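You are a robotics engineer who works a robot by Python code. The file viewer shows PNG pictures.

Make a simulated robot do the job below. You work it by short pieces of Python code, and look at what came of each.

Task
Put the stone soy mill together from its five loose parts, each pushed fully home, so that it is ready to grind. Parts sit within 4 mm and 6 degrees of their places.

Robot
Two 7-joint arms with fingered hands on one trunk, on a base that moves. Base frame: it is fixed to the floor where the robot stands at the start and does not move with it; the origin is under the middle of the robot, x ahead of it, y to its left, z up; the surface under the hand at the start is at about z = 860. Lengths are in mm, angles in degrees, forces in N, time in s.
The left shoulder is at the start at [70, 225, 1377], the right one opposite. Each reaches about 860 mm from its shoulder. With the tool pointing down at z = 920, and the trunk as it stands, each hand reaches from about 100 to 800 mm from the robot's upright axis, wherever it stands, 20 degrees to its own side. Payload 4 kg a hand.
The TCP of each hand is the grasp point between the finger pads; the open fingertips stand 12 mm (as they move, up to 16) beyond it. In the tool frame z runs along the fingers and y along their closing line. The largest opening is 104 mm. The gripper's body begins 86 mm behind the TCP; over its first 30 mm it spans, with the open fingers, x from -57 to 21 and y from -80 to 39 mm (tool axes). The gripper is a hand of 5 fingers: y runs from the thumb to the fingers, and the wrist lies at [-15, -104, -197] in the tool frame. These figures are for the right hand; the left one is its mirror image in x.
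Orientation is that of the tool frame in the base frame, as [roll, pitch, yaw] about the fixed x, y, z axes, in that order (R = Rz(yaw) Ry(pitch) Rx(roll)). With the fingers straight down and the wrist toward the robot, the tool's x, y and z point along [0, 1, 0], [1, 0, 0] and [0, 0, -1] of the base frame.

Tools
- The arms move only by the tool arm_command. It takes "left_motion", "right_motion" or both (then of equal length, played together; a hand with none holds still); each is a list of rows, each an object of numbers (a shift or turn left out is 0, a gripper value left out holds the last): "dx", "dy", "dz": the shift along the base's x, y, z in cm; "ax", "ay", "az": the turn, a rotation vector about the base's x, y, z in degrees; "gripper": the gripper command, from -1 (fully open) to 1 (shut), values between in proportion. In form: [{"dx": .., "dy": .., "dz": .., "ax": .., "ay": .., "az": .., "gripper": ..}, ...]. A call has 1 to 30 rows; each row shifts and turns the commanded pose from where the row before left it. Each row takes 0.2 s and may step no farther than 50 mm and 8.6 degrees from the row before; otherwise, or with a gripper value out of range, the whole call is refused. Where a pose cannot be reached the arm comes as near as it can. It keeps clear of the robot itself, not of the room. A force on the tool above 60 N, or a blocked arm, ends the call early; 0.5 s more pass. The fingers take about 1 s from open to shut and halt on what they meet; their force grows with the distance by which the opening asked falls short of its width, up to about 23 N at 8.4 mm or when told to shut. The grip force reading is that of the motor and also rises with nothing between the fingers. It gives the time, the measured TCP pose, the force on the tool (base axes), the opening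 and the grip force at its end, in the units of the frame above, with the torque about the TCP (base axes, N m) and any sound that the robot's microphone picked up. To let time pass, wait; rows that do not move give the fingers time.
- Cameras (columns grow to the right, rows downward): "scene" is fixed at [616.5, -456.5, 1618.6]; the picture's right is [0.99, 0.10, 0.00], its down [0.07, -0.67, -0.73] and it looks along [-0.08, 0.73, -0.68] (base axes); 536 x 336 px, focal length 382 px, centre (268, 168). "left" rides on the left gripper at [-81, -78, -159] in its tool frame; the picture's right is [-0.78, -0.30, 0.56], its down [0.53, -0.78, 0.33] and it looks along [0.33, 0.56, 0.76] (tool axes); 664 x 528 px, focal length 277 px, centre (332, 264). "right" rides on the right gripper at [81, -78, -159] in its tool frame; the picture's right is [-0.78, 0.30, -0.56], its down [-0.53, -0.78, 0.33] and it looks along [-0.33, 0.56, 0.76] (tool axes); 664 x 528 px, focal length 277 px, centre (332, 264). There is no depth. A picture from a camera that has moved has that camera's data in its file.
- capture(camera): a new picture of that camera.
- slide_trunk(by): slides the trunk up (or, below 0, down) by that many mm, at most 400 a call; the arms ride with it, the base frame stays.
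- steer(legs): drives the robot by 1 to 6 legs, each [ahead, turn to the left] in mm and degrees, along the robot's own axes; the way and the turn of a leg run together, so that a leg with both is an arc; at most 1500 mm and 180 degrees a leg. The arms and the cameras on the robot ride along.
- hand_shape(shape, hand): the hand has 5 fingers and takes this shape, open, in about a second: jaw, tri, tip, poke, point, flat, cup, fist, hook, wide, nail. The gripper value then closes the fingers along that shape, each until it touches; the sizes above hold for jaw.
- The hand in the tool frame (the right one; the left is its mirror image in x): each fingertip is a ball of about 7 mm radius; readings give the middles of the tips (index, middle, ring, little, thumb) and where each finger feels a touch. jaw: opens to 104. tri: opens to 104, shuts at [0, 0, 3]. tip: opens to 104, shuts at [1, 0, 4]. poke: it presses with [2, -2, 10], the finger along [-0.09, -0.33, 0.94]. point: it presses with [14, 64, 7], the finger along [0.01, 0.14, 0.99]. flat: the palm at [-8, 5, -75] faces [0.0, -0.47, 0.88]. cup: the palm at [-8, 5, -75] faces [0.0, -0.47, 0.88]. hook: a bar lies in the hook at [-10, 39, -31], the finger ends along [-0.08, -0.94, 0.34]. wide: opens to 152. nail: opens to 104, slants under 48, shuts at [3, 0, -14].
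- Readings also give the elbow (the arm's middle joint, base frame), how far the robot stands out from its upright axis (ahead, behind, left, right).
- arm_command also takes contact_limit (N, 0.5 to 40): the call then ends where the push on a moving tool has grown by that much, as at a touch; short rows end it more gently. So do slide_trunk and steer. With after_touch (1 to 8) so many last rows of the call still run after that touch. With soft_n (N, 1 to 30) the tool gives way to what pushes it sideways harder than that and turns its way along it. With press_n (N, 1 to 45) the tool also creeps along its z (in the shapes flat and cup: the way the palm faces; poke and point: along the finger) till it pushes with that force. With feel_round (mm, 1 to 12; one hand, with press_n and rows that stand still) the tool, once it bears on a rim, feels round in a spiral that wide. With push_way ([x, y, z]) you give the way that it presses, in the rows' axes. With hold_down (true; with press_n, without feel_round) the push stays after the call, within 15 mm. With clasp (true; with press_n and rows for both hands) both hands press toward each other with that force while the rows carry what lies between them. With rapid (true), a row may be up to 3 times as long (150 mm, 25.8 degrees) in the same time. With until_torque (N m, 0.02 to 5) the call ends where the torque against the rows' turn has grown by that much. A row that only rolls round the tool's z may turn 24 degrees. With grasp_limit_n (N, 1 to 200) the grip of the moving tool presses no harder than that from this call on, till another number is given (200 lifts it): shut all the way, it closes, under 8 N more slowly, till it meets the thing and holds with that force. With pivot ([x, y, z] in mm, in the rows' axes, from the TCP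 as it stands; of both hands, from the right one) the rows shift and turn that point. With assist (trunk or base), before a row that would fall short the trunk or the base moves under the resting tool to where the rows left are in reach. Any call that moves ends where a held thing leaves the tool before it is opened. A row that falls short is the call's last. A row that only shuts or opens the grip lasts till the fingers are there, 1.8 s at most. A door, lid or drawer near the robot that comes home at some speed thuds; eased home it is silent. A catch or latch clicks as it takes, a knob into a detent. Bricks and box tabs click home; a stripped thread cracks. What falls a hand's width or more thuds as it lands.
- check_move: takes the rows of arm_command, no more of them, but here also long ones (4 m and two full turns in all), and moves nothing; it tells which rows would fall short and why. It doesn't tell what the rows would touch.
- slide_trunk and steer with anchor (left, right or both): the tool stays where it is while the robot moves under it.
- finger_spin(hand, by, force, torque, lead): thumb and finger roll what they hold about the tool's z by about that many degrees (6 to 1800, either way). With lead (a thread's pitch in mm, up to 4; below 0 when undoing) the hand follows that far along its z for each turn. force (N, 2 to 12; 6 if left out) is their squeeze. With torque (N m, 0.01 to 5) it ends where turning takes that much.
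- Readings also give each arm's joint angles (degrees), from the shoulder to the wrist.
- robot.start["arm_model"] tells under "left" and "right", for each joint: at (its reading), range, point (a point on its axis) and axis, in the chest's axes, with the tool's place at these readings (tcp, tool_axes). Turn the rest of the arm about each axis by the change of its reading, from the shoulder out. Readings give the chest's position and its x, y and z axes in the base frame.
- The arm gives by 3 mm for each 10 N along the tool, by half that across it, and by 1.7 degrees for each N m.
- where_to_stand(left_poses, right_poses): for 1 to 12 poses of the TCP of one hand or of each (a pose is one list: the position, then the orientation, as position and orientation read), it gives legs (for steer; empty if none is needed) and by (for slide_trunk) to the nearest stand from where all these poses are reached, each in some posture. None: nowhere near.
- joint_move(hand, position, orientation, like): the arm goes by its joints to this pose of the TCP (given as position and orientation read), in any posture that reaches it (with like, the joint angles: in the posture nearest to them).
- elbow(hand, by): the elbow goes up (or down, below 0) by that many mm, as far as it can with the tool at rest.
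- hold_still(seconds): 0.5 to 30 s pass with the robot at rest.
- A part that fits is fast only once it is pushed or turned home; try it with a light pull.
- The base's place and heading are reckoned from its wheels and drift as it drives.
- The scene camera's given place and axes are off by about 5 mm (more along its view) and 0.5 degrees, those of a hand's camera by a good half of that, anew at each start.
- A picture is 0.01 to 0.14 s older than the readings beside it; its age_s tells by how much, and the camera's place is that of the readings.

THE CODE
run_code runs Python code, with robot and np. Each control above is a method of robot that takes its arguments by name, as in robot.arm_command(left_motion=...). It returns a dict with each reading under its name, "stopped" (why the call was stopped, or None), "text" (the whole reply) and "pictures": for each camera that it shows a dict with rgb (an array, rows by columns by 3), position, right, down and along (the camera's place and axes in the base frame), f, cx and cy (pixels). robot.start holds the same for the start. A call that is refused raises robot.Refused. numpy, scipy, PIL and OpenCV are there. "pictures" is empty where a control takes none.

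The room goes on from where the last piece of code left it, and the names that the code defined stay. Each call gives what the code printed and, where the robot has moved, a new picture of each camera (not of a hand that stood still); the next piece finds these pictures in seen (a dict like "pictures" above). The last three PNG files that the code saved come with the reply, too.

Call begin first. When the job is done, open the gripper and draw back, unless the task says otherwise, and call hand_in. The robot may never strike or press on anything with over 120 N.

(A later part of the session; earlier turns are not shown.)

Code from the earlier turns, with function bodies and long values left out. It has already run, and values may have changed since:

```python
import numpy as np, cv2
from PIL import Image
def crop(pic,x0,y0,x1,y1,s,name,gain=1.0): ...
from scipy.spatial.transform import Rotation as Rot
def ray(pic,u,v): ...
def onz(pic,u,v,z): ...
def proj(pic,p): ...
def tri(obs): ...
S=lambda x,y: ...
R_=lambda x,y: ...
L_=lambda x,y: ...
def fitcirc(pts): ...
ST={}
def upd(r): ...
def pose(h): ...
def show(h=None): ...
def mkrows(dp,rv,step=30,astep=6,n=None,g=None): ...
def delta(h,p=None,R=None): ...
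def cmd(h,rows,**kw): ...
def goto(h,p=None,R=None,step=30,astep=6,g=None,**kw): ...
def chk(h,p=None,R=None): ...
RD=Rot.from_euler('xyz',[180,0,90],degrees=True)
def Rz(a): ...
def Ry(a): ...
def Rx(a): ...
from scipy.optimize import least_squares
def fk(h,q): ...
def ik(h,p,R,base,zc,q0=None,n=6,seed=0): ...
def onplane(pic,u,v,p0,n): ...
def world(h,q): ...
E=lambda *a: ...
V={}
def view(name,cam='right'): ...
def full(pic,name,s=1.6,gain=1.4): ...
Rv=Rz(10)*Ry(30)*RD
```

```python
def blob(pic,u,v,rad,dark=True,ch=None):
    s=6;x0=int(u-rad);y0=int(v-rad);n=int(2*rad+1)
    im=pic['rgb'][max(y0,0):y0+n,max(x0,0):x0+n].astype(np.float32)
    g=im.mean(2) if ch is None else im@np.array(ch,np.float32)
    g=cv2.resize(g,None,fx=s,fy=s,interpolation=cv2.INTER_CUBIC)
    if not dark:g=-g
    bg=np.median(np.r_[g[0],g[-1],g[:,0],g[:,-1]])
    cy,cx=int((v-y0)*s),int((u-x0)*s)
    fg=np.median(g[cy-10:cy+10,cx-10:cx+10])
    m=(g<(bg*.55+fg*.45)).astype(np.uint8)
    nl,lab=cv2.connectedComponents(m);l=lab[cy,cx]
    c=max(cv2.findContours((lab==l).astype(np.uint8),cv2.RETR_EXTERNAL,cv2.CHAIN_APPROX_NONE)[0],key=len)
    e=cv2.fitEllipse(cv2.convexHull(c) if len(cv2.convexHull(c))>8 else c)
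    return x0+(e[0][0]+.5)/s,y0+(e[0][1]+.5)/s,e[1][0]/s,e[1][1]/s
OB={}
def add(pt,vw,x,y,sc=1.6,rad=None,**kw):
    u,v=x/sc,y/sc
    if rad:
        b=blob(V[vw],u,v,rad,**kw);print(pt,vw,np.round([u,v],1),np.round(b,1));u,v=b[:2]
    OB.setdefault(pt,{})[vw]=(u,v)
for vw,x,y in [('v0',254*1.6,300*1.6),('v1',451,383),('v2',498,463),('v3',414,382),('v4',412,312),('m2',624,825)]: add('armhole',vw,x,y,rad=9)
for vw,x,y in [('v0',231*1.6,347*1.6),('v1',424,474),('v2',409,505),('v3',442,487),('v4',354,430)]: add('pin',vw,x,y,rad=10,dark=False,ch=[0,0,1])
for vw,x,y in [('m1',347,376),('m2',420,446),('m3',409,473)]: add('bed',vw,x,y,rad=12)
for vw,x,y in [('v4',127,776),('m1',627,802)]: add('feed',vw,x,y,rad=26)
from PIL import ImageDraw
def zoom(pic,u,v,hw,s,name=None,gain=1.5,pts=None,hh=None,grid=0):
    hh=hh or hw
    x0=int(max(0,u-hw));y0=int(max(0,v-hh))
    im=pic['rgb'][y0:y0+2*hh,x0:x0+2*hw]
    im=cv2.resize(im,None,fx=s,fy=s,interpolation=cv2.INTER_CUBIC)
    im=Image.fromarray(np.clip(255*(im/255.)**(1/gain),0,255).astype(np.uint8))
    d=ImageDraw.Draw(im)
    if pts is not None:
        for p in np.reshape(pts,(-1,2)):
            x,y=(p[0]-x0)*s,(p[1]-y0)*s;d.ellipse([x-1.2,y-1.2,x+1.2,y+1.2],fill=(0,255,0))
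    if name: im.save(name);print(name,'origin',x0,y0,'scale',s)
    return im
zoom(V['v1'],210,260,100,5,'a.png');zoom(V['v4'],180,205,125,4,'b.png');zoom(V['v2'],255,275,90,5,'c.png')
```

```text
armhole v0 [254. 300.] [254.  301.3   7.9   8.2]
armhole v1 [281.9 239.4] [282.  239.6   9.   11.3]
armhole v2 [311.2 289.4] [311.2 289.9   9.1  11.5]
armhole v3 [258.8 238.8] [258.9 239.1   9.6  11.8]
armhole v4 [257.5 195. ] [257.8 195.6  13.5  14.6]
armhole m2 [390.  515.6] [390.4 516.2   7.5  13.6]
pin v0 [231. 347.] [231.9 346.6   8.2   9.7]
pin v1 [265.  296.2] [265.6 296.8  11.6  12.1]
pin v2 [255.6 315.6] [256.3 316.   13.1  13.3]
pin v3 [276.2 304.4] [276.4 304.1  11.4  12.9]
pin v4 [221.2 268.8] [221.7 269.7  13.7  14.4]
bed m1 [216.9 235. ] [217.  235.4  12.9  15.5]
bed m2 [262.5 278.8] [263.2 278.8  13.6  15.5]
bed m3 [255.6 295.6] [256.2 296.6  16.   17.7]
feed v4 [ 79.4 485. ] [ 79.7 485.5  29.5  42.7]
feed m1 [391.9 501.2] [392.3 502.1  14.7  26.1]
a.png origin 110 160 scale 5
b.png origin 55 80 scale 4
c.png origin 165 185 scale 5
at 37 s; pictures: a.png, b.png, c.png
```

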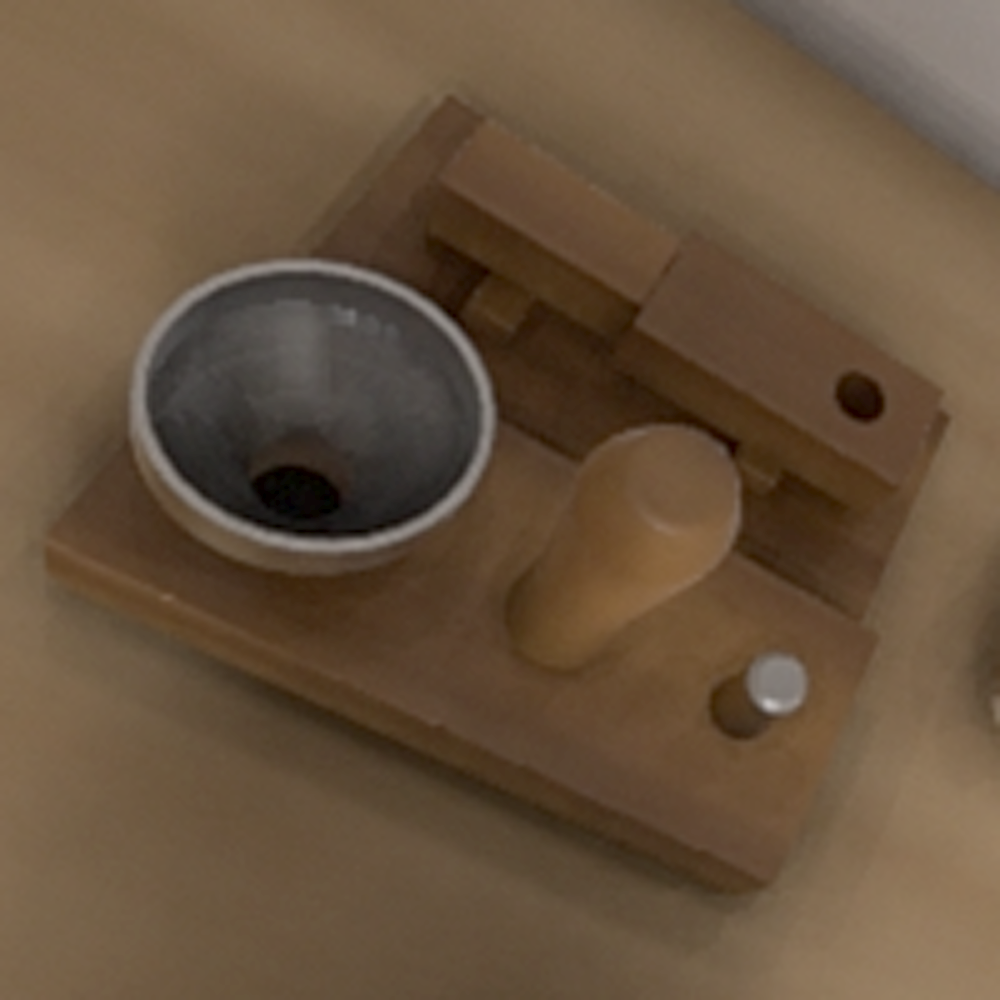

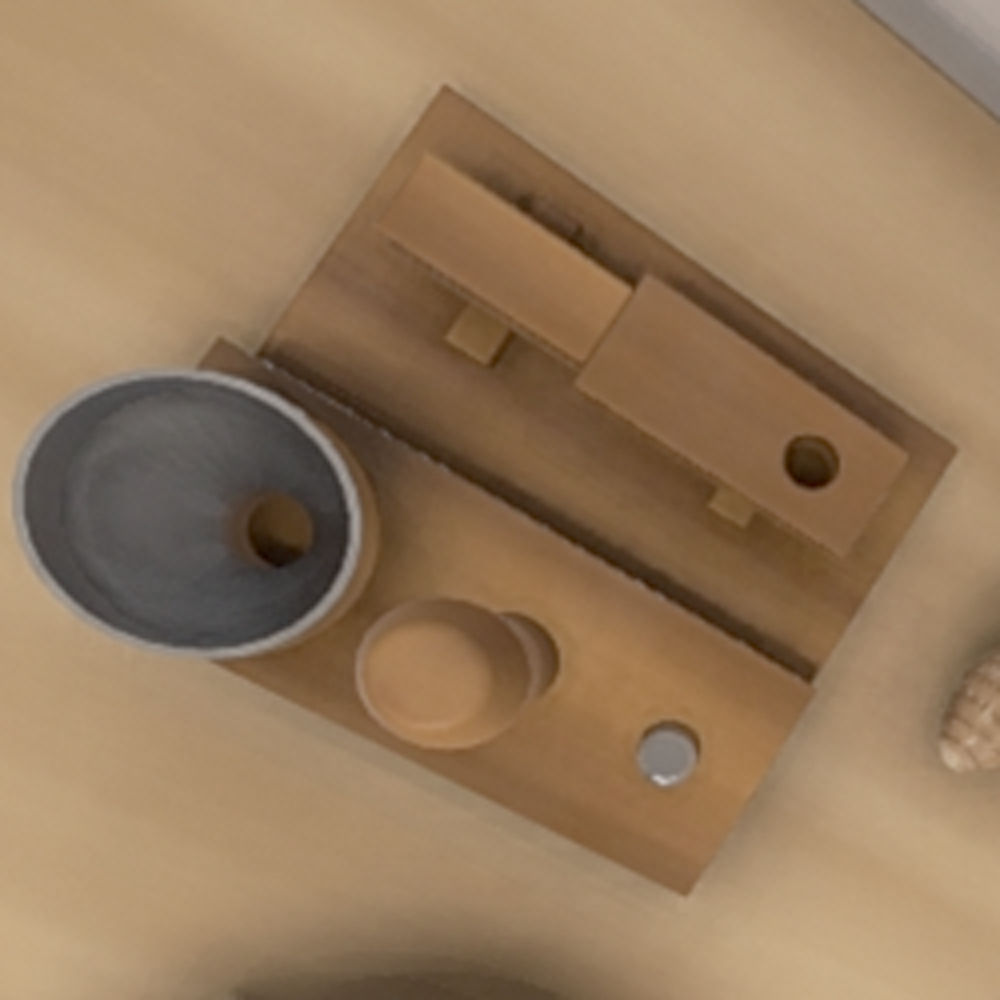

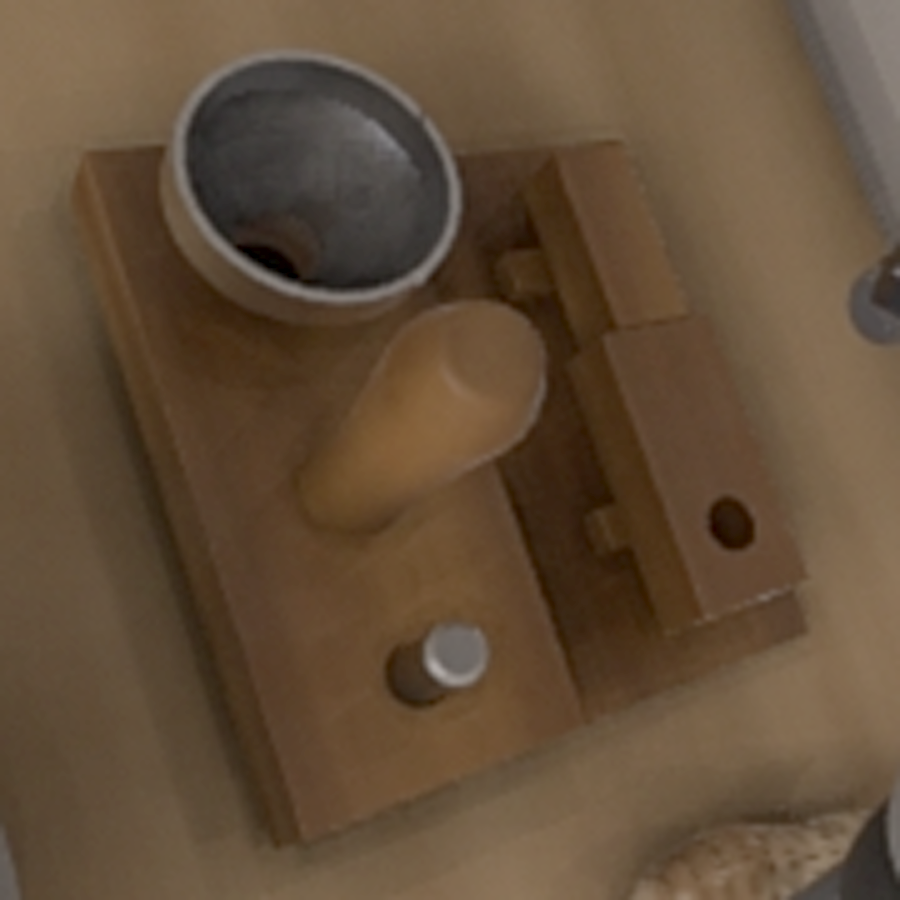

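```python
def addz(pt,vw,x,y,org,s): OB.setdefault(pt,{})[vw]=(org[0]+x/s,org[1]+y/s)
a=((110,160),5);b=((55,80),4);c=((165,185),5)
for pt,pa,pb,pc in [('rk1',(773,878),(688,895),(303,840)),('rk2',(47,538),None,(86,153)),('rk3',(449,96),(446,86),None),('rk4',(948,415),(959,449),(806,630)),('rk5',(877,634),(815,688),(583,722)),
    ('ah1',(636,323),(575,384),(604,335)),('ah2',(690,233),(647,273),(703,315)),('ah3',(944,392),(908,457),(806,578)),('ah4',(897,487),(844,557),(703,620)),
    ('at1',(438,180),(378,227),(555,150)),('at2',(489,120),(428,153),(622,141)),('htop',(680,492),(432,682),(492,355))]:
    for vw,p,o in [('v1',pa,a),('v4',pb,b),('v2',pc,c)]:
        if p: addz(pt,vw,*p,*o)
for vw,x,y in [('v3',206,563),('m1',506,549),('m2',438,762),('m3',555,646)]: add('rk2',vw,x,y)
for vw,x,y in [('v3',218,340),('m1',543,433),('m2',572,657)]: add('rk3',vw,x,y)
for vw,x,y in [('m1',219,146),('m2',487,274),('m3',277,188)]: add('corner',vw,x,y)
for vw,x,y in [('m1',47,546),('m2',91,401),('m3',37,711)]: add('sp1',vw,x,y)
def corr(pic,x):
    Rc=np.array([pic['right'],pic['down'],pic['along']]).T
    U,_,Vt=np.linalg.svd(Rc);Rc=U@Vt
    R2=Rc@Rot.from_rotvec(np.radians(x[3:6])).as_matrix()
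    q=dict(pic);q['position']=np.array(pic['position'])+Rc@x[:3];q['right'],q['down'],q['along']=R2.T
    return q
def bundle(prior=(2.5,0.35)):
    names=[k for k in OB if len(OB[k])>1]
    p0=[tri([(V[v],*uv) for v,uv in OB[k].items()])[0] for k in names]
    def f(x):
        C={v:corr(V[v],x) for v in {v for k in names for v in OB[k]}};res=[]
        for i,k in enumerate(names):
            w=1/0.35 if k in('armhole','pin','bed','feed') else 1/0.7
            for v,uv in OB[k].items(): res+=list((proj(C[v],x[6+3*i:9+3*i])-uv)*w)
        return np.r_[res,x[:3]/prior[0],x[3:6]/prior[1]]
    s=least_squares(f,np.r_[np.zeros(6),np.ravel(p0)],loss='soft_l1',f_scale=2)
    cov=np.linalg.inv(s.jac.T@s.jac)
    print('cam',s.x[:6].round(2),'sd',np.sqrt(np.diag(cov))[:6].round(2))
    out={}
    for i,k in enumerate(names):
        out[k]=s.x[6+3*i:9+3*i]
        print(k,out[k].round(1),'raw',p0[i],[(v,(proj(corr(V[v],s.x),out[k])-uv).round(1).tolist()) for v,uv in OB[k].items()])
    return s.x[:6],out
CX,PT=bundle()
```

```text
cam [ 0.39  2.22  3.81  0.   -0.41 -0.1 ] sd [0.63 0.55 0.74 0.11 0.09 0.09]
armhole [829.3  62.3 890.8] raw [830.2  62.9 894.6] [('v0', [0.0, 0.0]), ('v1', [-0.1, 0.1]), ('v2', [0.2, -0.5]), ('v3', [-0.3, -0.6]), ('v4', [0.3, 0.1]), ('m2', [-0.8, 0.6])]
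pin [757.6  38.5 901.8] raw [758.9  39.4 903.5] [('v0', [-0.2, -0.1]), ('v1', [-0.2, 0.3]), ('v2', [-0.1, -0.4]), ('v3', [-0.0, -0.5]), ('v4', [0.4, 0.4])]
bed [676.9 339.1 976.4] raw [676.9 340.4 980. ] [('m1', [0.0, -0.1]), ('m2', [-0.3, 0.1]), ('m3', [0.1, -0.1])]
feed [584.2   5.7 936. ] raw [584.6   6.5 938.5] [('v4', [0.0, 0.1]), ('m1', [-0.1, -0.1])]
rk1 [733.6  11.4 879.5] raw [734.9  12.4 879.3] [('v1', [-0.3, 1.2]), ('v4', [0.3, 0.0]), ('v2', [0.6, -0.7])]
rk2 [705.7 149.5 866.9] raw [705.2 151.6 872.5] [('v1', [-0.3, 3.0]), ('v2', [-0.3, 4.6]), ('v3', [-2.5, 0.1]), ('m1', [1.7, -0.8]), ('m2', [1.3, -1.8]), ('m3', [2.0, 0.4])]
rk3 [835.2 176.  862. ] raw [836.5 176.3 865.8] [('v1', [-0.5, -0.0]), ('v4', [-0.0, 0.4]), ('v3', [0.3, -0.6]), ('m1', [0.3, -0.1]), ('m2', [-0.3, -0.3])]
rk4 [865.   39.9 860.5] raw [867.8  40.9 861.5] [('v1', [0.0, 0.6]), ('v4', [-0.1, -0.2]), ('v2', [0.3, -0.1])]
rk5 [791.4  24.4 880.1] raw [793.4  25.4 880.4] [('v1', [-0.2, 0.5]), ('v4', [0.2, 0.1]), ('v2', [0.3, -0.4])]
ah1 [804.7 107.6 891.5] raw [806.8 109.5 892.3] [('v1', [-0.2, 0.2]), ('v4', [0.2, 0.1]), ('v2', [0.1, -0.4])]
ah2 [833.7 114.7 888.2] raw [836.  116.3 889.5] [('v1', [-0.3, -0.1]), ('v4', [0.3, 0.3]), ('v2', [0.1, -0.3])]
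ah3 [846.8  48.  890.9] raw [849.3  49.1 892. ] [('v1', [-0.1, 0.3]), ('v4', [0.0, -0.0]), ('v2', [0.2, -0.2])]
ah4 [819.1  42.  888.3] raw [821.5  43.1 888.9] [('v1', [0.1, 0.7]), ('v4', [0.2, -0.1]), ('v2', [0.0, -0.7])]
at1 [800.4 153.9 890. ] raw [802.5 156.2 891.2] [('v1', [0.1, 0.2]), ('v4', [-0.1, -0.2]), ('v2', [0.0, -0.0])]
at2 [818.4 157.4 891.4] raw [820.4 159.6 892.8] [('v1', [-0.2, 0.2]), ('v4', [-0.1, 0.0]), ('v2', [0.5, 0.1])]
htop [749.2  77.1 955.3] raw [750.3  79.1 956.2] [('v1', [0.3, -0.7]), ('v4', [-0.3, -0.1]), ('v2', [-0.5, 0.8])]
corner [834.4 576.6 848.7] raw [831.1 572.2 860. ] [('m1', [-0.3, -0.1]), ('m2', [-0.8, 0.4]), ('m3', [0.7, -0.4])]
sp1 [537.9 371.9 954.9] raw [538.1 373.6 958.1] [('m1', [-0.0, 0.7]), ('m2', [0.3, -0.5]), ('m3', [0.1, -0.0])]
at 37 s; pictures: none, as the robot has not moved
```

```python
OB.pop('rk2');OB.pop('corner')
import io,contextlib
with contextlib.redirect_stdout(io.StringIO()): CX,PT=bundle()
print(CX.round(2),{k:v.round(1).tolist() for k,v in PT.items()})
C=lambda n:corr(V[n],CX)
from scipy.ndimage import map_coordinates
def circ(c,r,n=60,a0=0,a1=360):
    a=np.radians(np.linspace(a0,a1,n,endpoint=False));return np.array(c,float)+np.c_[r*np.cos(a),r*np.sin(a),0*a]
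def edgefit(pic,c,r,w=3,sign=0,a0=0,a1=360,n=72,ch=None,fixr=False):
    g=pic['rgb'].astype(float);g=g.mean(2) if ch is None else g@np.array(ch,float)
    g=cv2.GaussianBlur(g,(0,0),0.6);pts=[]
    for a in np.radians(np.linspace(a0,a1,n,endpoint=False)):
        rr=np.arange(r-w,r+w,0.1);p=np.array(c,float)+np.c_[rr*np.cos(a),rr*np.sin(a),0*rr]
        uv=proj(pic,p)-0.5
        if uv.min()<1 or uv[:,0].max()>662 or uv[:,1].max()>526: continue
        val=map_coordinates(g,[uv[:,1],uv[:,0]],order=3,prefilter=True,mode='nearest') if 0 else map_coordinates(g,[uv[:,1],uv[:,0]],order=1)
        d=np.convolve(np.gradient(val),np.hanning(11),'same');d=abs(d) if sign==0 else d*sign
        pts.append(p[np.argmax(d)])
    pts=np.array(pts)
    s=least_squares(lambda x:np.linalg.norm(pts[:,:2]-x[:2],axis=1)-(r if fixr else x[2]),[c[0],c[1],r],loss='cauchy',f_scale=0.3)
    return s.x.round(2),round(float(np.median(abs(s.fun))),2),pts
for n in ['m1','m2','m3']:
    print(n,'hole',edgefit(C(n),PT['bed'],6,2.5,1)[:2],'bed',edgefit(C(n),PT['bed'],63,4,-1)[:2])
for n in ['v1','v2','v3','v4']:
    print(n,'pin',edgefit(C(n),PT['pin'],5.5,2.5,-1,ch=[0,0,1])[:2],'armhole',edgefit(C(n),PT['armhole'],6,2.5,1)[:2])
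    print('   funnel',edgefit(C(n),[741,126,918],27,4,-1,ch=[0,0,1])[:2],'stone',edgefit(C(n),[620,0,936],62,4,-1,ch=[0,0,1])[:2])
print('feed',edgefit(C('v4'),PT['feed'],11,3,1)[:2])
goto('right',[700,150,1070],Rz(12)*RD)
r=upd(robot.hand_shape(shape='tri',hand='right'));print(r['right_fingertips'],r['right_finger_gap'])
for g in [0,0.4,0.75]:
    r=cmd('right',[{'gripper':g}]);print(g,r['right_fingertips'],r['right_finger_gap'])
```

```text
[ 0.12  1.93  4.91 -0.14 -0.44  0.04] {'armhole': [829.2, 62.0, 890.1], 'pin': [757.6, 38.5, 901.3], 'bed': [677.0, 339.1, 975.7], 'feed': [583.6, 6.0, 934.9], 'rk1': [733.5, 11.6, 879.2], 'rk3': [835.5, 175.6, 860.8], 'rk4': [864.6, 39.6, 860.1], 'rk5': [791.1, 24.3, 879.8], 'ah1': [804.7, 107.3, 891.1], 'ah2': [833.6, 114.2, 887.8], 'ah3': [846.5, 47.7, 890.4], 'ah4': [818.9, 41.8, 887.8], 'at1': [800.6, 153.4, 889.6], 'at2': [818.5, 156.8, 890.9], 'htop': [749.3, 77.0, 954.8], 'sp1': [538.4, 372.2, 954.6]}
m1 hole (array([676.99, 338.67,   6.45]), 0.12) bed (array([676.88, 338.66,  65.01]), 0.16)
m2 hole (array([677.29, 339.15,   6.57]), 0.14) bed (array([677.19, 339.15,  64.92]), 0.14)
m3 hole (array([676.87, 339.06,   6.59]), 0.16) bed (array([676.91, 339.13,  64.93]), 0.11)
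v1 pin (array([758.01,  38.66,   5.82]), 0.16) armhole (array([829.78,  62.03,   6.19]), 0.13)
   funnel (array([738.8 , 128.13,  25.96]), 0.12) stone (array([619.39,   1.61,  61.82]), 0.11)
v2 pin (array([757.65,  38.41,   5.94]), 0.13) armhole (array([829.15,  61.65,   6.12]), 0.19)
   funnel (array([738.32, 127.22,  25.94]), 0.13) stone (array([6.185e+02, 3.600e-01, 6.305e+01]), 0.3)
v3 pin (array([757.25,  38.49,   6.04]), 0.15) armhole (array([828.91,  61.65,   6.02]), 0.14)
   funnel (array([738.19, 128.09,  26.02]), 0.18) stone (array([618.61,   0.65,  62.42]), 0.36)
v4 pin (array([757.86,  38.97,   5.88]), 0.1) armhole (array([829.22,  62.11,   6.33]), 0.11)
   funnel (array([738.84, 128.36,  26.17]), 0.16) stone (array([619.15,   1.7 ,  61.87]), 0.35)
feed (array([583.8 ,   5.87,  11.74]), 0.08)
[[8.8, 57.8, 3.0], [-8.9, 58.8, 4.6], [-25.7, -7.2, -51.6], [-36.9, -9.5, -56.8], [-0.4, -58.9, 1.6]] 102.2
0 [[9.2, 33.3, 3.5], [-8.3, 32.8, 3.9], [-24.9, -6.9, -55.3], [-37.1, -8.3, -60.9], [0.1, -34.0, 3.0]] 51.7
0.4 [[9.5, 22.7, 4.1], [-8.8, 23.3, 4.2], [-25.1, -7.0, -55.3], [-36.2, -8.2, -61.7], [0.1, -23.2, 2.4]] 31.3
0.75 [[8.8, 13.1, 2.6], [-9.6, 14.0, 3.0], [-25.0, -6.7, -56.4], [-36.4, -7.7, -61.0], [0.0, -13.7, 1.9]] 15.8
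at 44 s; pictures: scene, right
```

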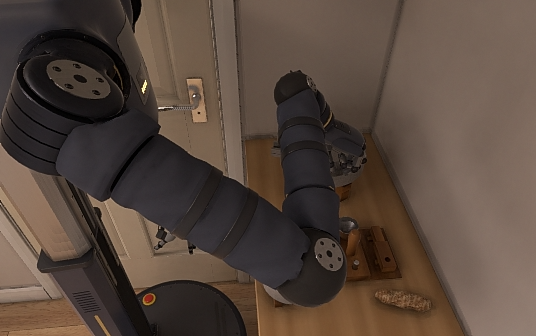

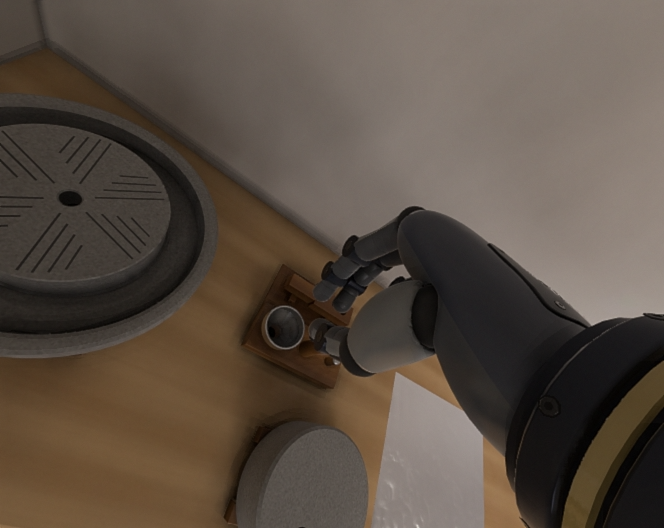

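```python
def settle(h,p,R,tol=0.4,it=3,**kw):
    for i in range(it):
        dp,rv=delta(h,p,R)
        if np.linalg.norm(dp)<tol and np.linalg.norm(rv)<0.25:break
        r=cmd(h,mkrows(dp,rv,20,4)+[{}],**kw)
        if r['stopped']:print('STOP',r['stopped']);break
Rp=Rz(12)*RD
cmd('right',[{'gripper':0.4}])
goto('right',[757.6,38.6,1000],Rp)
settle('right',[757.6,38.6,980],Rp)
r=goto('right',[757.6,38.6,925],Rp,step=8,contact_limit=4);show('right')
view('p1');zoom(V['p1'],310,310,110,4,'a.png',pts=proj(C('p1'),circ(PT['pin'],6,16)))
print(ST['right_fingertips'])
```

```text
right [756.1, 40.2, 924.4] [179.8, -0.1, 102.5] F [0.1, -0.3, 0.1] T [-0.02, 0.02, -0.02] gap 28.4 gf 0.1 J [42.0, 44.2, -77.3, 105.9, 14.2, -67.1, 78.9]
t 51.3 stopped None
a.png origin 200 200 scale 4
[[8.8, 22.7, 3.7], [-9.1, 22.6, 3.8], [-25.0, -6.7, -56.4], [-36.1, -7.6, -62.3], [0.4, -23.5, 3.0]]
at 51 s; pictures: scene, right, a.png
```

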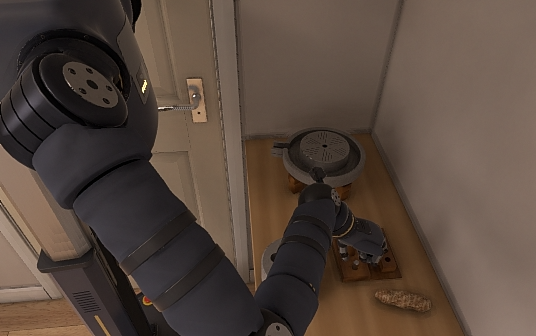

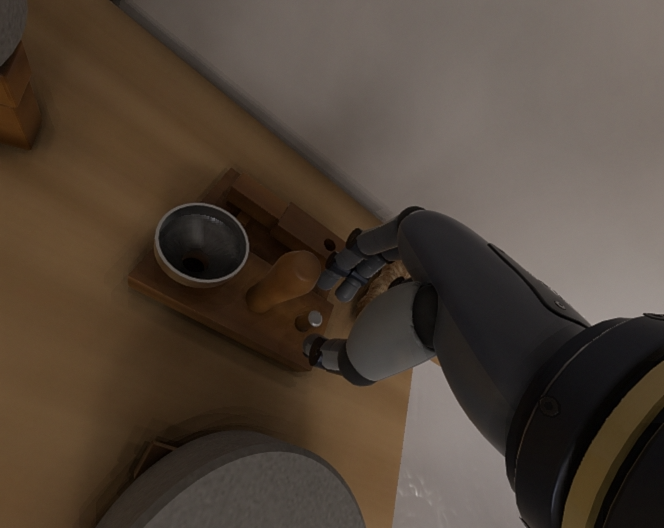

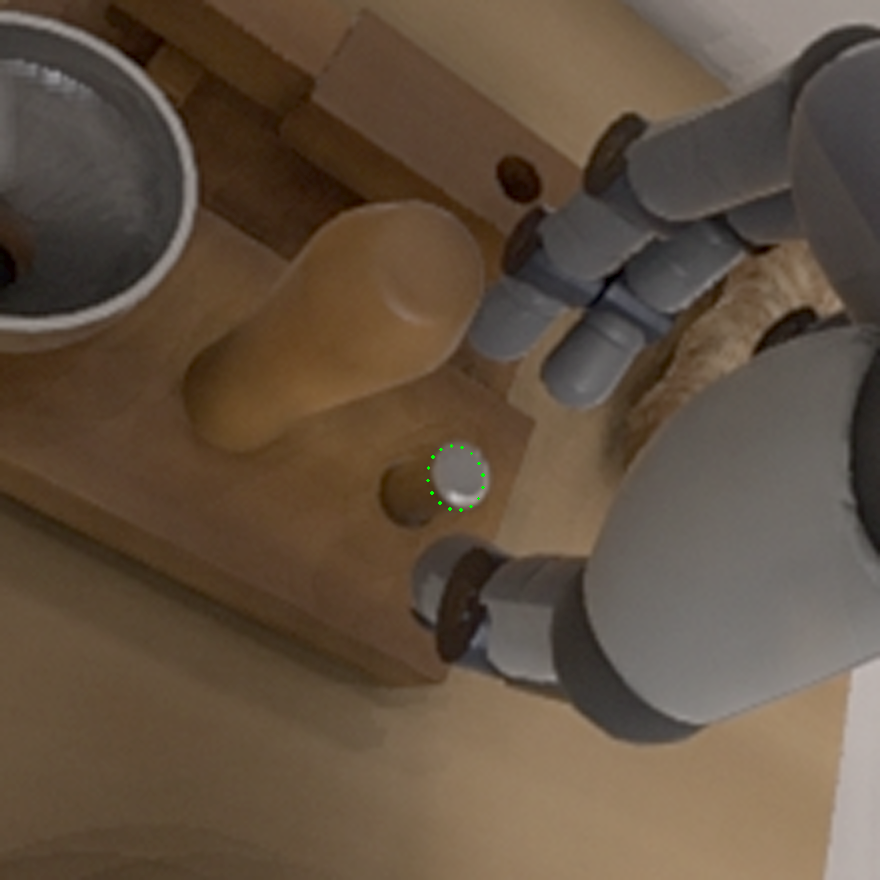

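```python
tgt=np.array([757.9,38.5,897])-Rp.apply([0,1.5,0])
settle('right',tgt+[0,0,22],Rp);show('right')
r=goto('right',tgt,Rp,step=6,contact_limit=4);show('right')
settle('right',tgt,Rp);show('right')
r=cmd('right',[{'gripper':1}],grasp_limit_n=12);print(r['text'])
view('p2');zoom(V['p2'],310,310,80,6,'a.png',pts=proj(C('p2'),circ(PT['pin'],6,16)))
```

```text
right [756.9, 36.9, 920.1] [-179.7, 0.2, 102.5] F [1.0, 0.0, 0.3] T [-0.01, 0.02, -0.02] gap 28.4 gf 0.1 J [41.7, 43.8, -77.4, 104.9, 14.4, -66.9, 78.4]
t 52.9 stopped None
right [756.3, 40.2, 896.5] [179.9, -0.2, 101.9] F [-0.4, -0.6, -0.5] T [0.0, -0.02, 0.0] gap 28.4 gf 0.1 J [39.5, 42.3, -77.6, 101.5, 11.4, -64.2, 80.1]
t 54.3 stopped None
right [755.0, 37.8, 895.5] [180.0, 0.2, 102.0] F [-0.3, -0.2, 0.3] T [0.02, 0.01, 0.01] gap 28.4 gf 0.0 J [39.4, 42.3, -77.6, 101.6, 11.3, -64.7, 79.9]
t 55.9 stopped None
time_s: 57.6
left_position: [214.2, 271.2, 526.8]
left_orientation: [-155.9, 0.1, 108.2]
left_contact_force: [-0.6, -0.1, -0.4]
left_mean force: [-0.09, 0.02, -0.06]
left_ft_torque: [0.0, 0.01, 0.03]
left_finger_gap: 103.7
left_finger_force: 0.0
left_shape: jaw
left_fingertips: [[-6.3, 57.5, 2.6], [10.8, 59.3, 3.8], [27.9, 60.1, 0.1], [43.8, 56.7, -19.2], [-0.2, -58.5, 1.4]]
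left_joint angles: [-16.7, 0.2, -0.6, 29.3, -4.8, 0.3, 5.5]
left_elbow: [147.1, 268.3, 1057.5]
right_position: [754.9, 37.9, 895.4]
right_orientation: [180.0, 0.2, 101.9]
right_contact_force: [0.4, 1.4, -0.2]
right_mean force: [0.31, 0.15, 0.09]
right_ft_torque: [0.02, 0.0, 0.0]
right_finger_gap: 2.7
right_finger_force: 11.0
right_shape: tri
right_fingertips: [[8.9, 5.0, 4.0], [-9.3, 8.6, 3.7], [-25.3, -7.1, -60.8], [-35.5, -7.8, -66.4], [-0.7, -9.3, 2.6]]
right_touch: [[4.3, 3.6, 4.8], [-6.3, 5.6, 4.6], -, -, [-0.6, -3.8, 3.7]]
right_joint angles: [39.4, 42.3, -77.6, 101.6, 11.3, -64.7, 79.9]
right_elbow: [581.3, -285.4, 1180.7]
right joints allow a turn about the tool's z of: [120.0, -50.0]
trunk travel left (down, up): [-874.0, 66.0]
robot x, y, heading: [220.9, 54.7, 18.0]
stands out: [550.0, 270.0, 308.0, 505.0]
chest position: [223.8, 53.4, 1379.1]
chest axes: [[0.9511, 0.3088, -0.0001], [-0.3088, 0.9511, 0.0001], [0.0001, 0.0, 1.0]]
a.png origin 230 230 scale 6
at 58 s; pictures: scene, right, a.png
```

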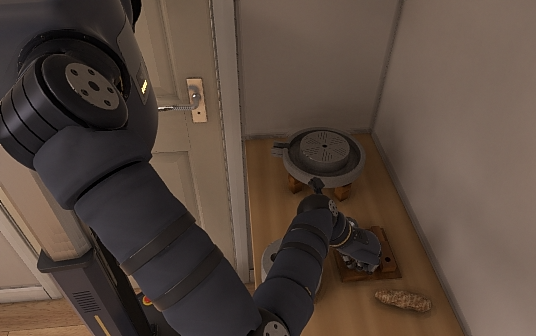

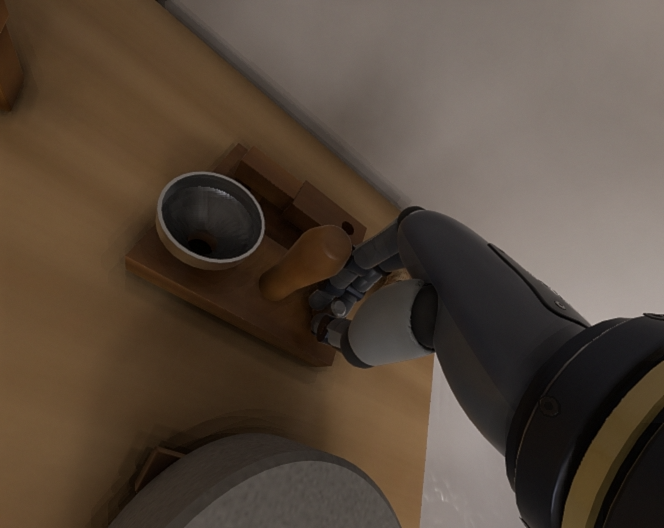

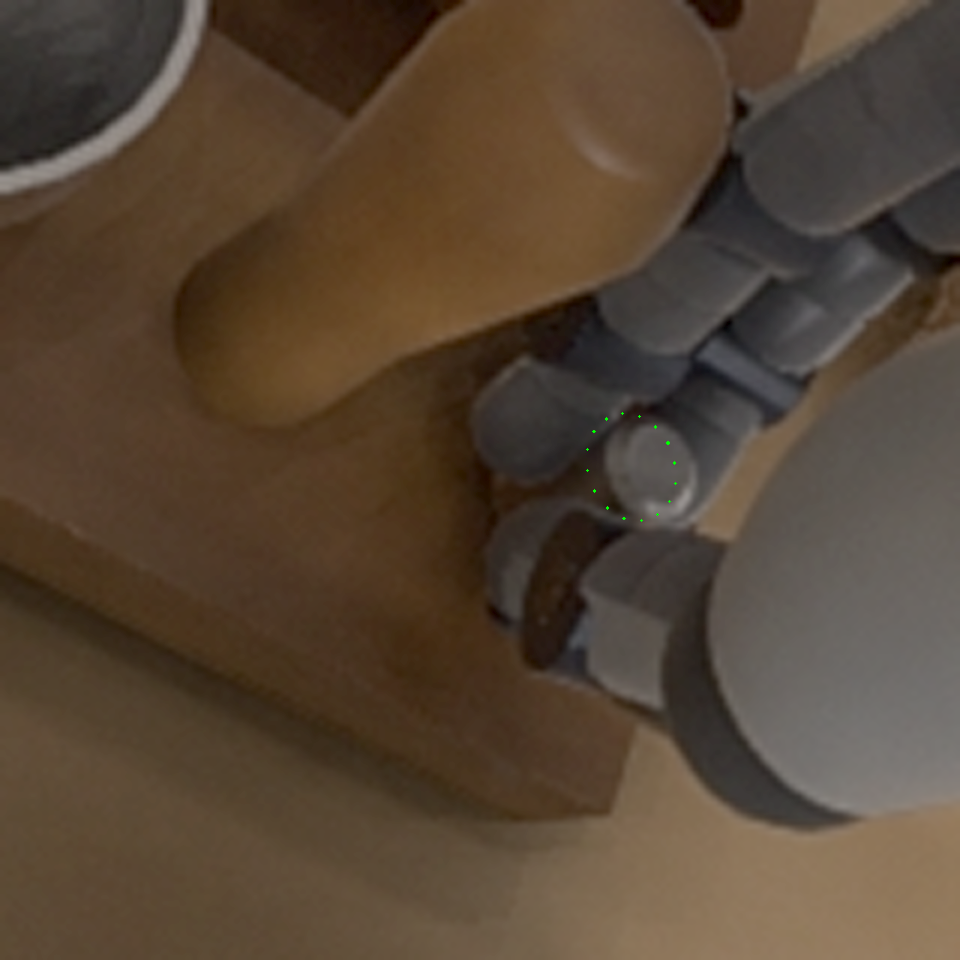

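```python
for n in ['v1','v2','m3','p1','p2']:
    p,R=V[n]['tcp'];print(n,R.inv().apply(V[n]['position']-p).round(1),R.inv().apply(V[n]['along']).round(4))
print(fitcirc([t for t in ST['right_touch'] if isinstance(t,list)]))
p2=pose('right')
r=cmd('right',mkrows([0,0,30],[0,0,0],3)+[{},{}],contact_limit=10,grasp_limit_n=18);show('right');print(r['right_touch'],r.get('right_mean force'))
view('p3');zoom(V['p3'],310,310,60,8,'a.png',gain=1.8)
```

```text
v1 [  81.9  -78.3 -159.4] [-0.3343  0.5561  0.7608]
v2 [  81.8  -77.7 -159.7] [-0.3339  0.5534  0.7631]
m3 [  82.7  -79.9 -160.4] [-0.3346  0.5572  0.76  ]
p1 [  80.7  -78.  -161.2] [-0.3346  0.5549  0.7617]
p2 [  81.   -78.  -159.8] [-0.3354  0.5551  0.7612]
(array([-1.5,  2.1]), np.float64(6.0), array([ 0., -0.,  0.]))
right [756.6, 38.4, 914.0] [180.0, 0.2, 101.9] F [0.2, 0.1, 0.2] T [0.0, -0.01, -0.01] gap 0.0 gf 16.2 J [40.3, 43.4, -76.6, 104.5, 12.8, -66.9, 78.9]
t 59.5 stopped stopped in row 8 (right hand): the held thing left the tool; the commanded pose is now the measured one
Traceback (most recent call last):
  File "code21", line 6, in <module>
    r=cmd('right',mkrows([0,0,30],[0,0,0],3)+[{},{}],contact_limit=10,grasp_limit_n=18);show('right');print(r['right_touch'],r.get('right_mean force'))
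                                                                                                            ~^^^^^^^^^^^^^^^
KeyError: 'right_touch'
at 60 s; pictures: scene, right
```

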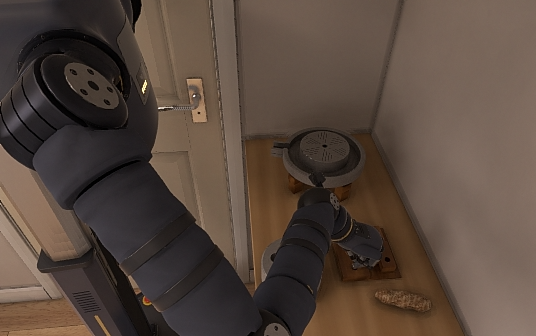

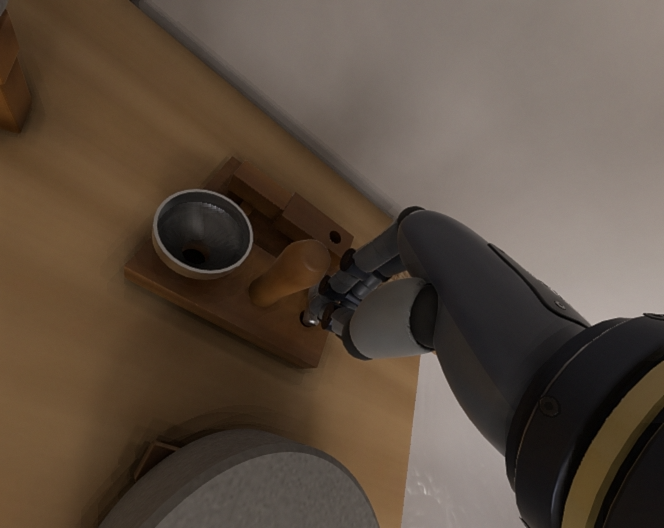

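```python
print(r['text'])
view('p3');zoom(V['p3'],310,310,60,8,'a.png',gain=1.8,pts=proj(C('p3'),circ(PT['pin'],6,16)))
cmd('right',mkrows([0,0,12],[0,0,0],6))
cmd('right',[{'gripper':0.4}])
view('p4');zoom(V['p4'],310,310,60,8,'b.png',gain=1.8,pts=proj(C('p4'),circ(PT['pin'],6,16)));show('right')
```

```text
time_s: 59.5
left_position: [214.2, 271.2, 526.8]
left_orientation: [-155.9, 0.1, 108.2]
left_contact_force: [-0.4, 0.2, -0.2]
left_ft_torque: [-0.01, -0.04, -0.01]
left_finger_gap: 103.7
left_finger_force: 0.1
left_shape: jaw
left_fingertips: [[-6.3, 57.5, 2.6], [10.8, 59.3, 3.8], [27.9, 60.1, 0.1], [43.8, 56.7, -19.2], [-0.2, -58.5, 1.4]]
left_joint angles: [-16.7, 0.2, -0.5, 29.3, -4.8, 0.3, 5.5]
left_elbow: [147.1, 268.3, 1057.5]
right_position: [756.6, 38.4, 914.0]
right_orientation: [180.0, 0.2, 101.9]
right_contact_force: [0.2, 0.1, 0.2]
right_ft_torque: [0.0, -0.01, -0.01]
right_finger_gap: 0.0
right_finger_force: 16.2
right_shape: tri
right_fingertips: [[7.1, 3.6, 3.1], [-10.8, 1.5, 0.8], [-24.5, -5.4, -64.6], [-37.2, -5.2, -69.9], [1.1, 0.7, -0.2]]
right_joint angles: [40.3, 43.4, -76.6, 104.5, 12.8, -66.9, 78.9]
right_elbow: [583.2, -292.7, 1187.5]
right joints allow a turn about the tool's z of: [120.0, -50.0]
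trunk travel left (down, up): [-873.0, 67.0]
robot x, y, heading: [220.9, 54.7, 18.0]
stands out: [546.0, 270.0, 308.0, 510.0]
chest position: [223.8, 53.4, 1379.1]
chest axes: [[0.9511, 0.3088, -0.0001], [-0.3088, 0.9511, 0.0001], [0.0001, -0.0001, 1.0]]
stopped in row 8 (right hand): the held thing left the tool; the commanded pose is now the measured one
a.png origin 250 250 scale 8
b.png origin 250 250 scale 8
right [754.7, 39.0, 925.2] [180.0, 0.2, 101.9] F [0.0, 0.1, 0.1] T [-0.04, 0.0, -0.03] gap 30.0 gf 0.0 J [40.9, 43.9, -76.0, 106.3, 13.9, -68.5, 78.4]
t 61.7 stopped None
at 62 s; pictures: scene, right, a.png, b.png
```

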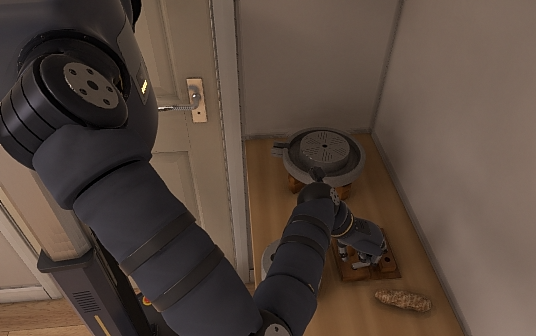

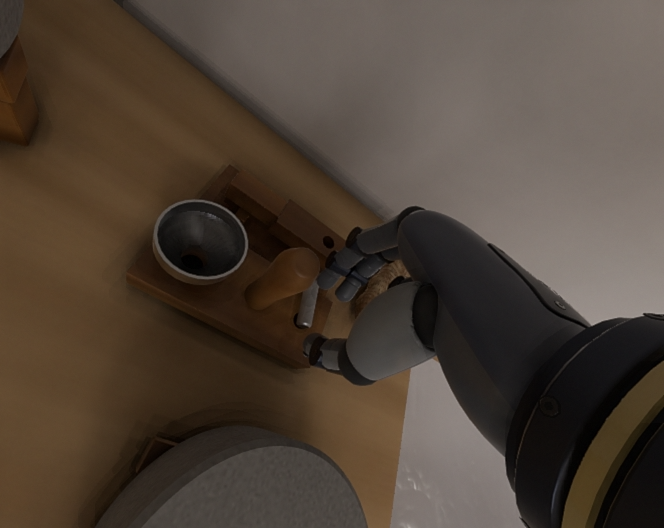

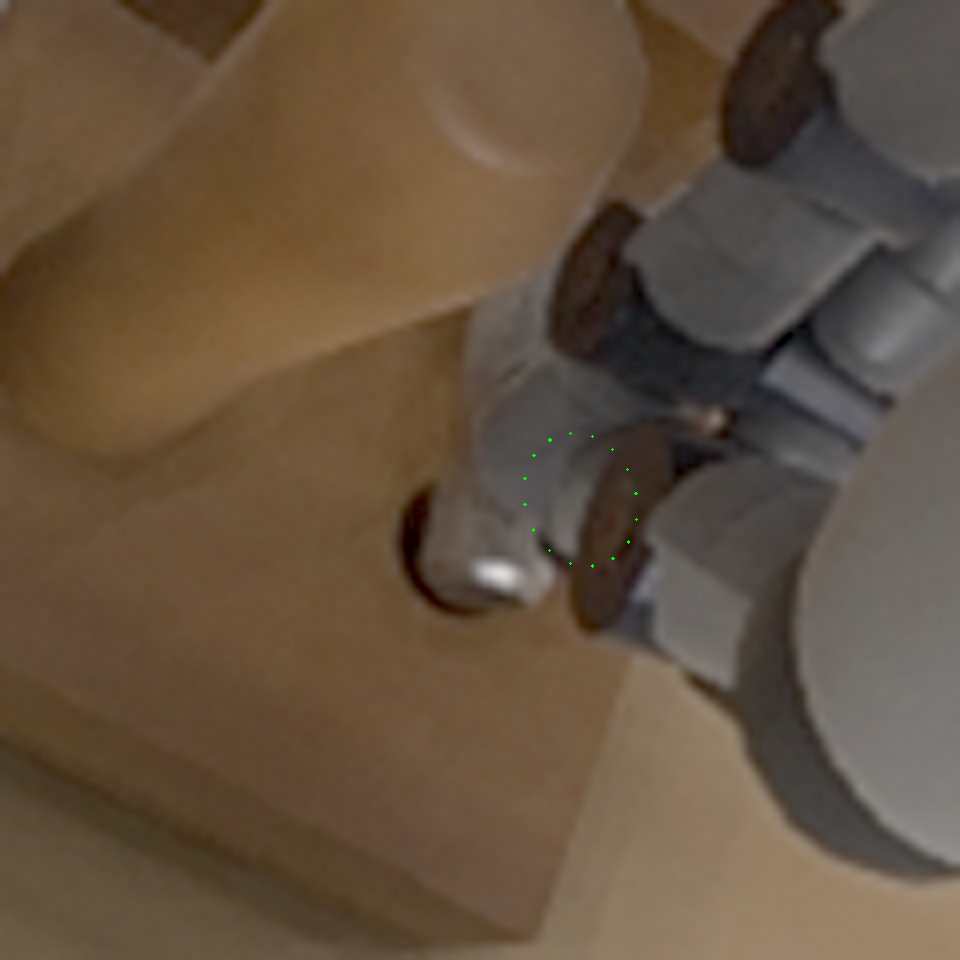

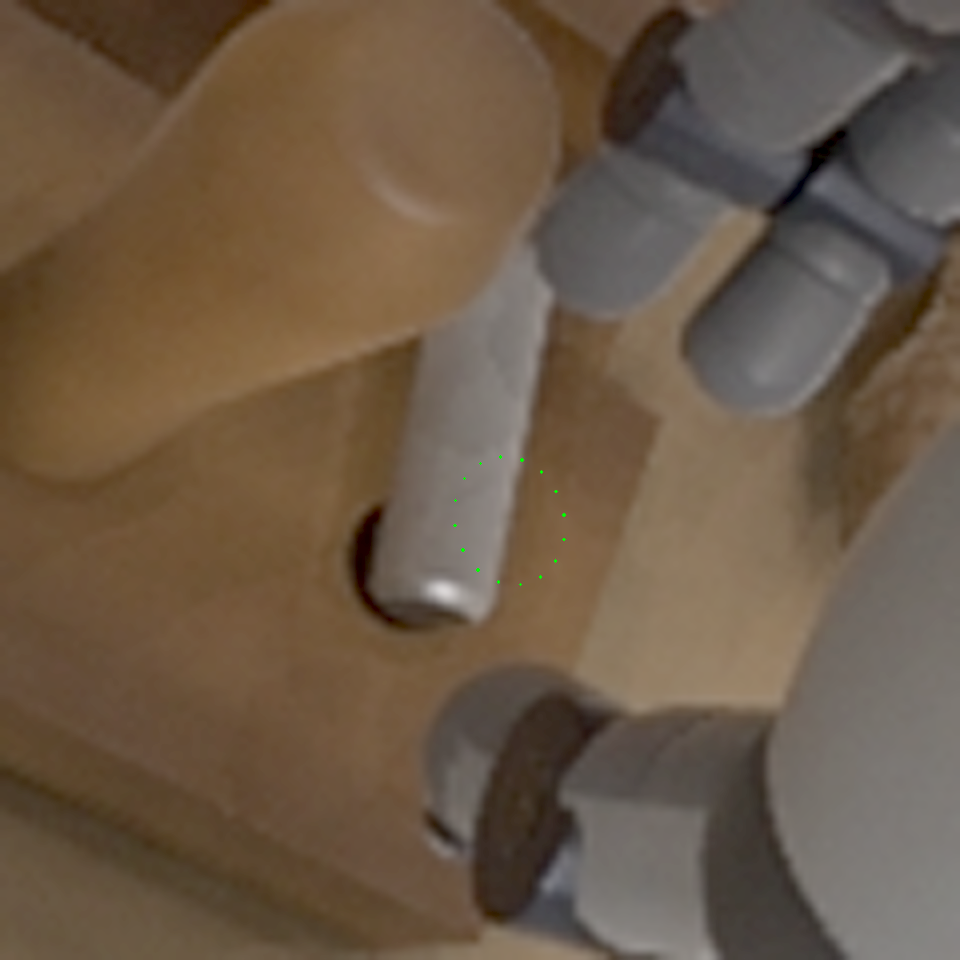

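```python
CAMOFF=np.array([81.2,-78.3,-159.6])
goto('right',[755,38,975],Rp,step=15)
goto('right',[790,-10,990],Rz(15)*Ry(25)*RD);view('q1')
goto('right',[790,20,975],Rz(60)*RD);view('q2')
goto('right',[815,30,975],Rz(95)*RD);view('q3');show('right');print(ST['right_elbow'])
for n,f in [('q1','a.png'),('q2','b.png'),('q3','c.png')]:
    u,v=proj(C(n),[775,45,885]);zoom(V[n],u,v,55,8,f,gain=1.7)
```

```text
right [815.7, 30.9, 974.1] [179.7, -0.2, -175.0] F [0.6, 0.2, 0.3] T [0.02, 0.05, 0.01] gap 30.3 gf 0.0 J [54.4, 44.7, -69.7, 76.6, 99.6, -56.2, -60.2]
t 68.1 stopped None
[621.1, -283.1, 1237.6]
a.png origin 188 211 scale 8
b.png origin 206 249 scale 8
c.png origin 193 242 scale 8
at 68 s; pictures: scene, right, a.png, b.png, c.png
```

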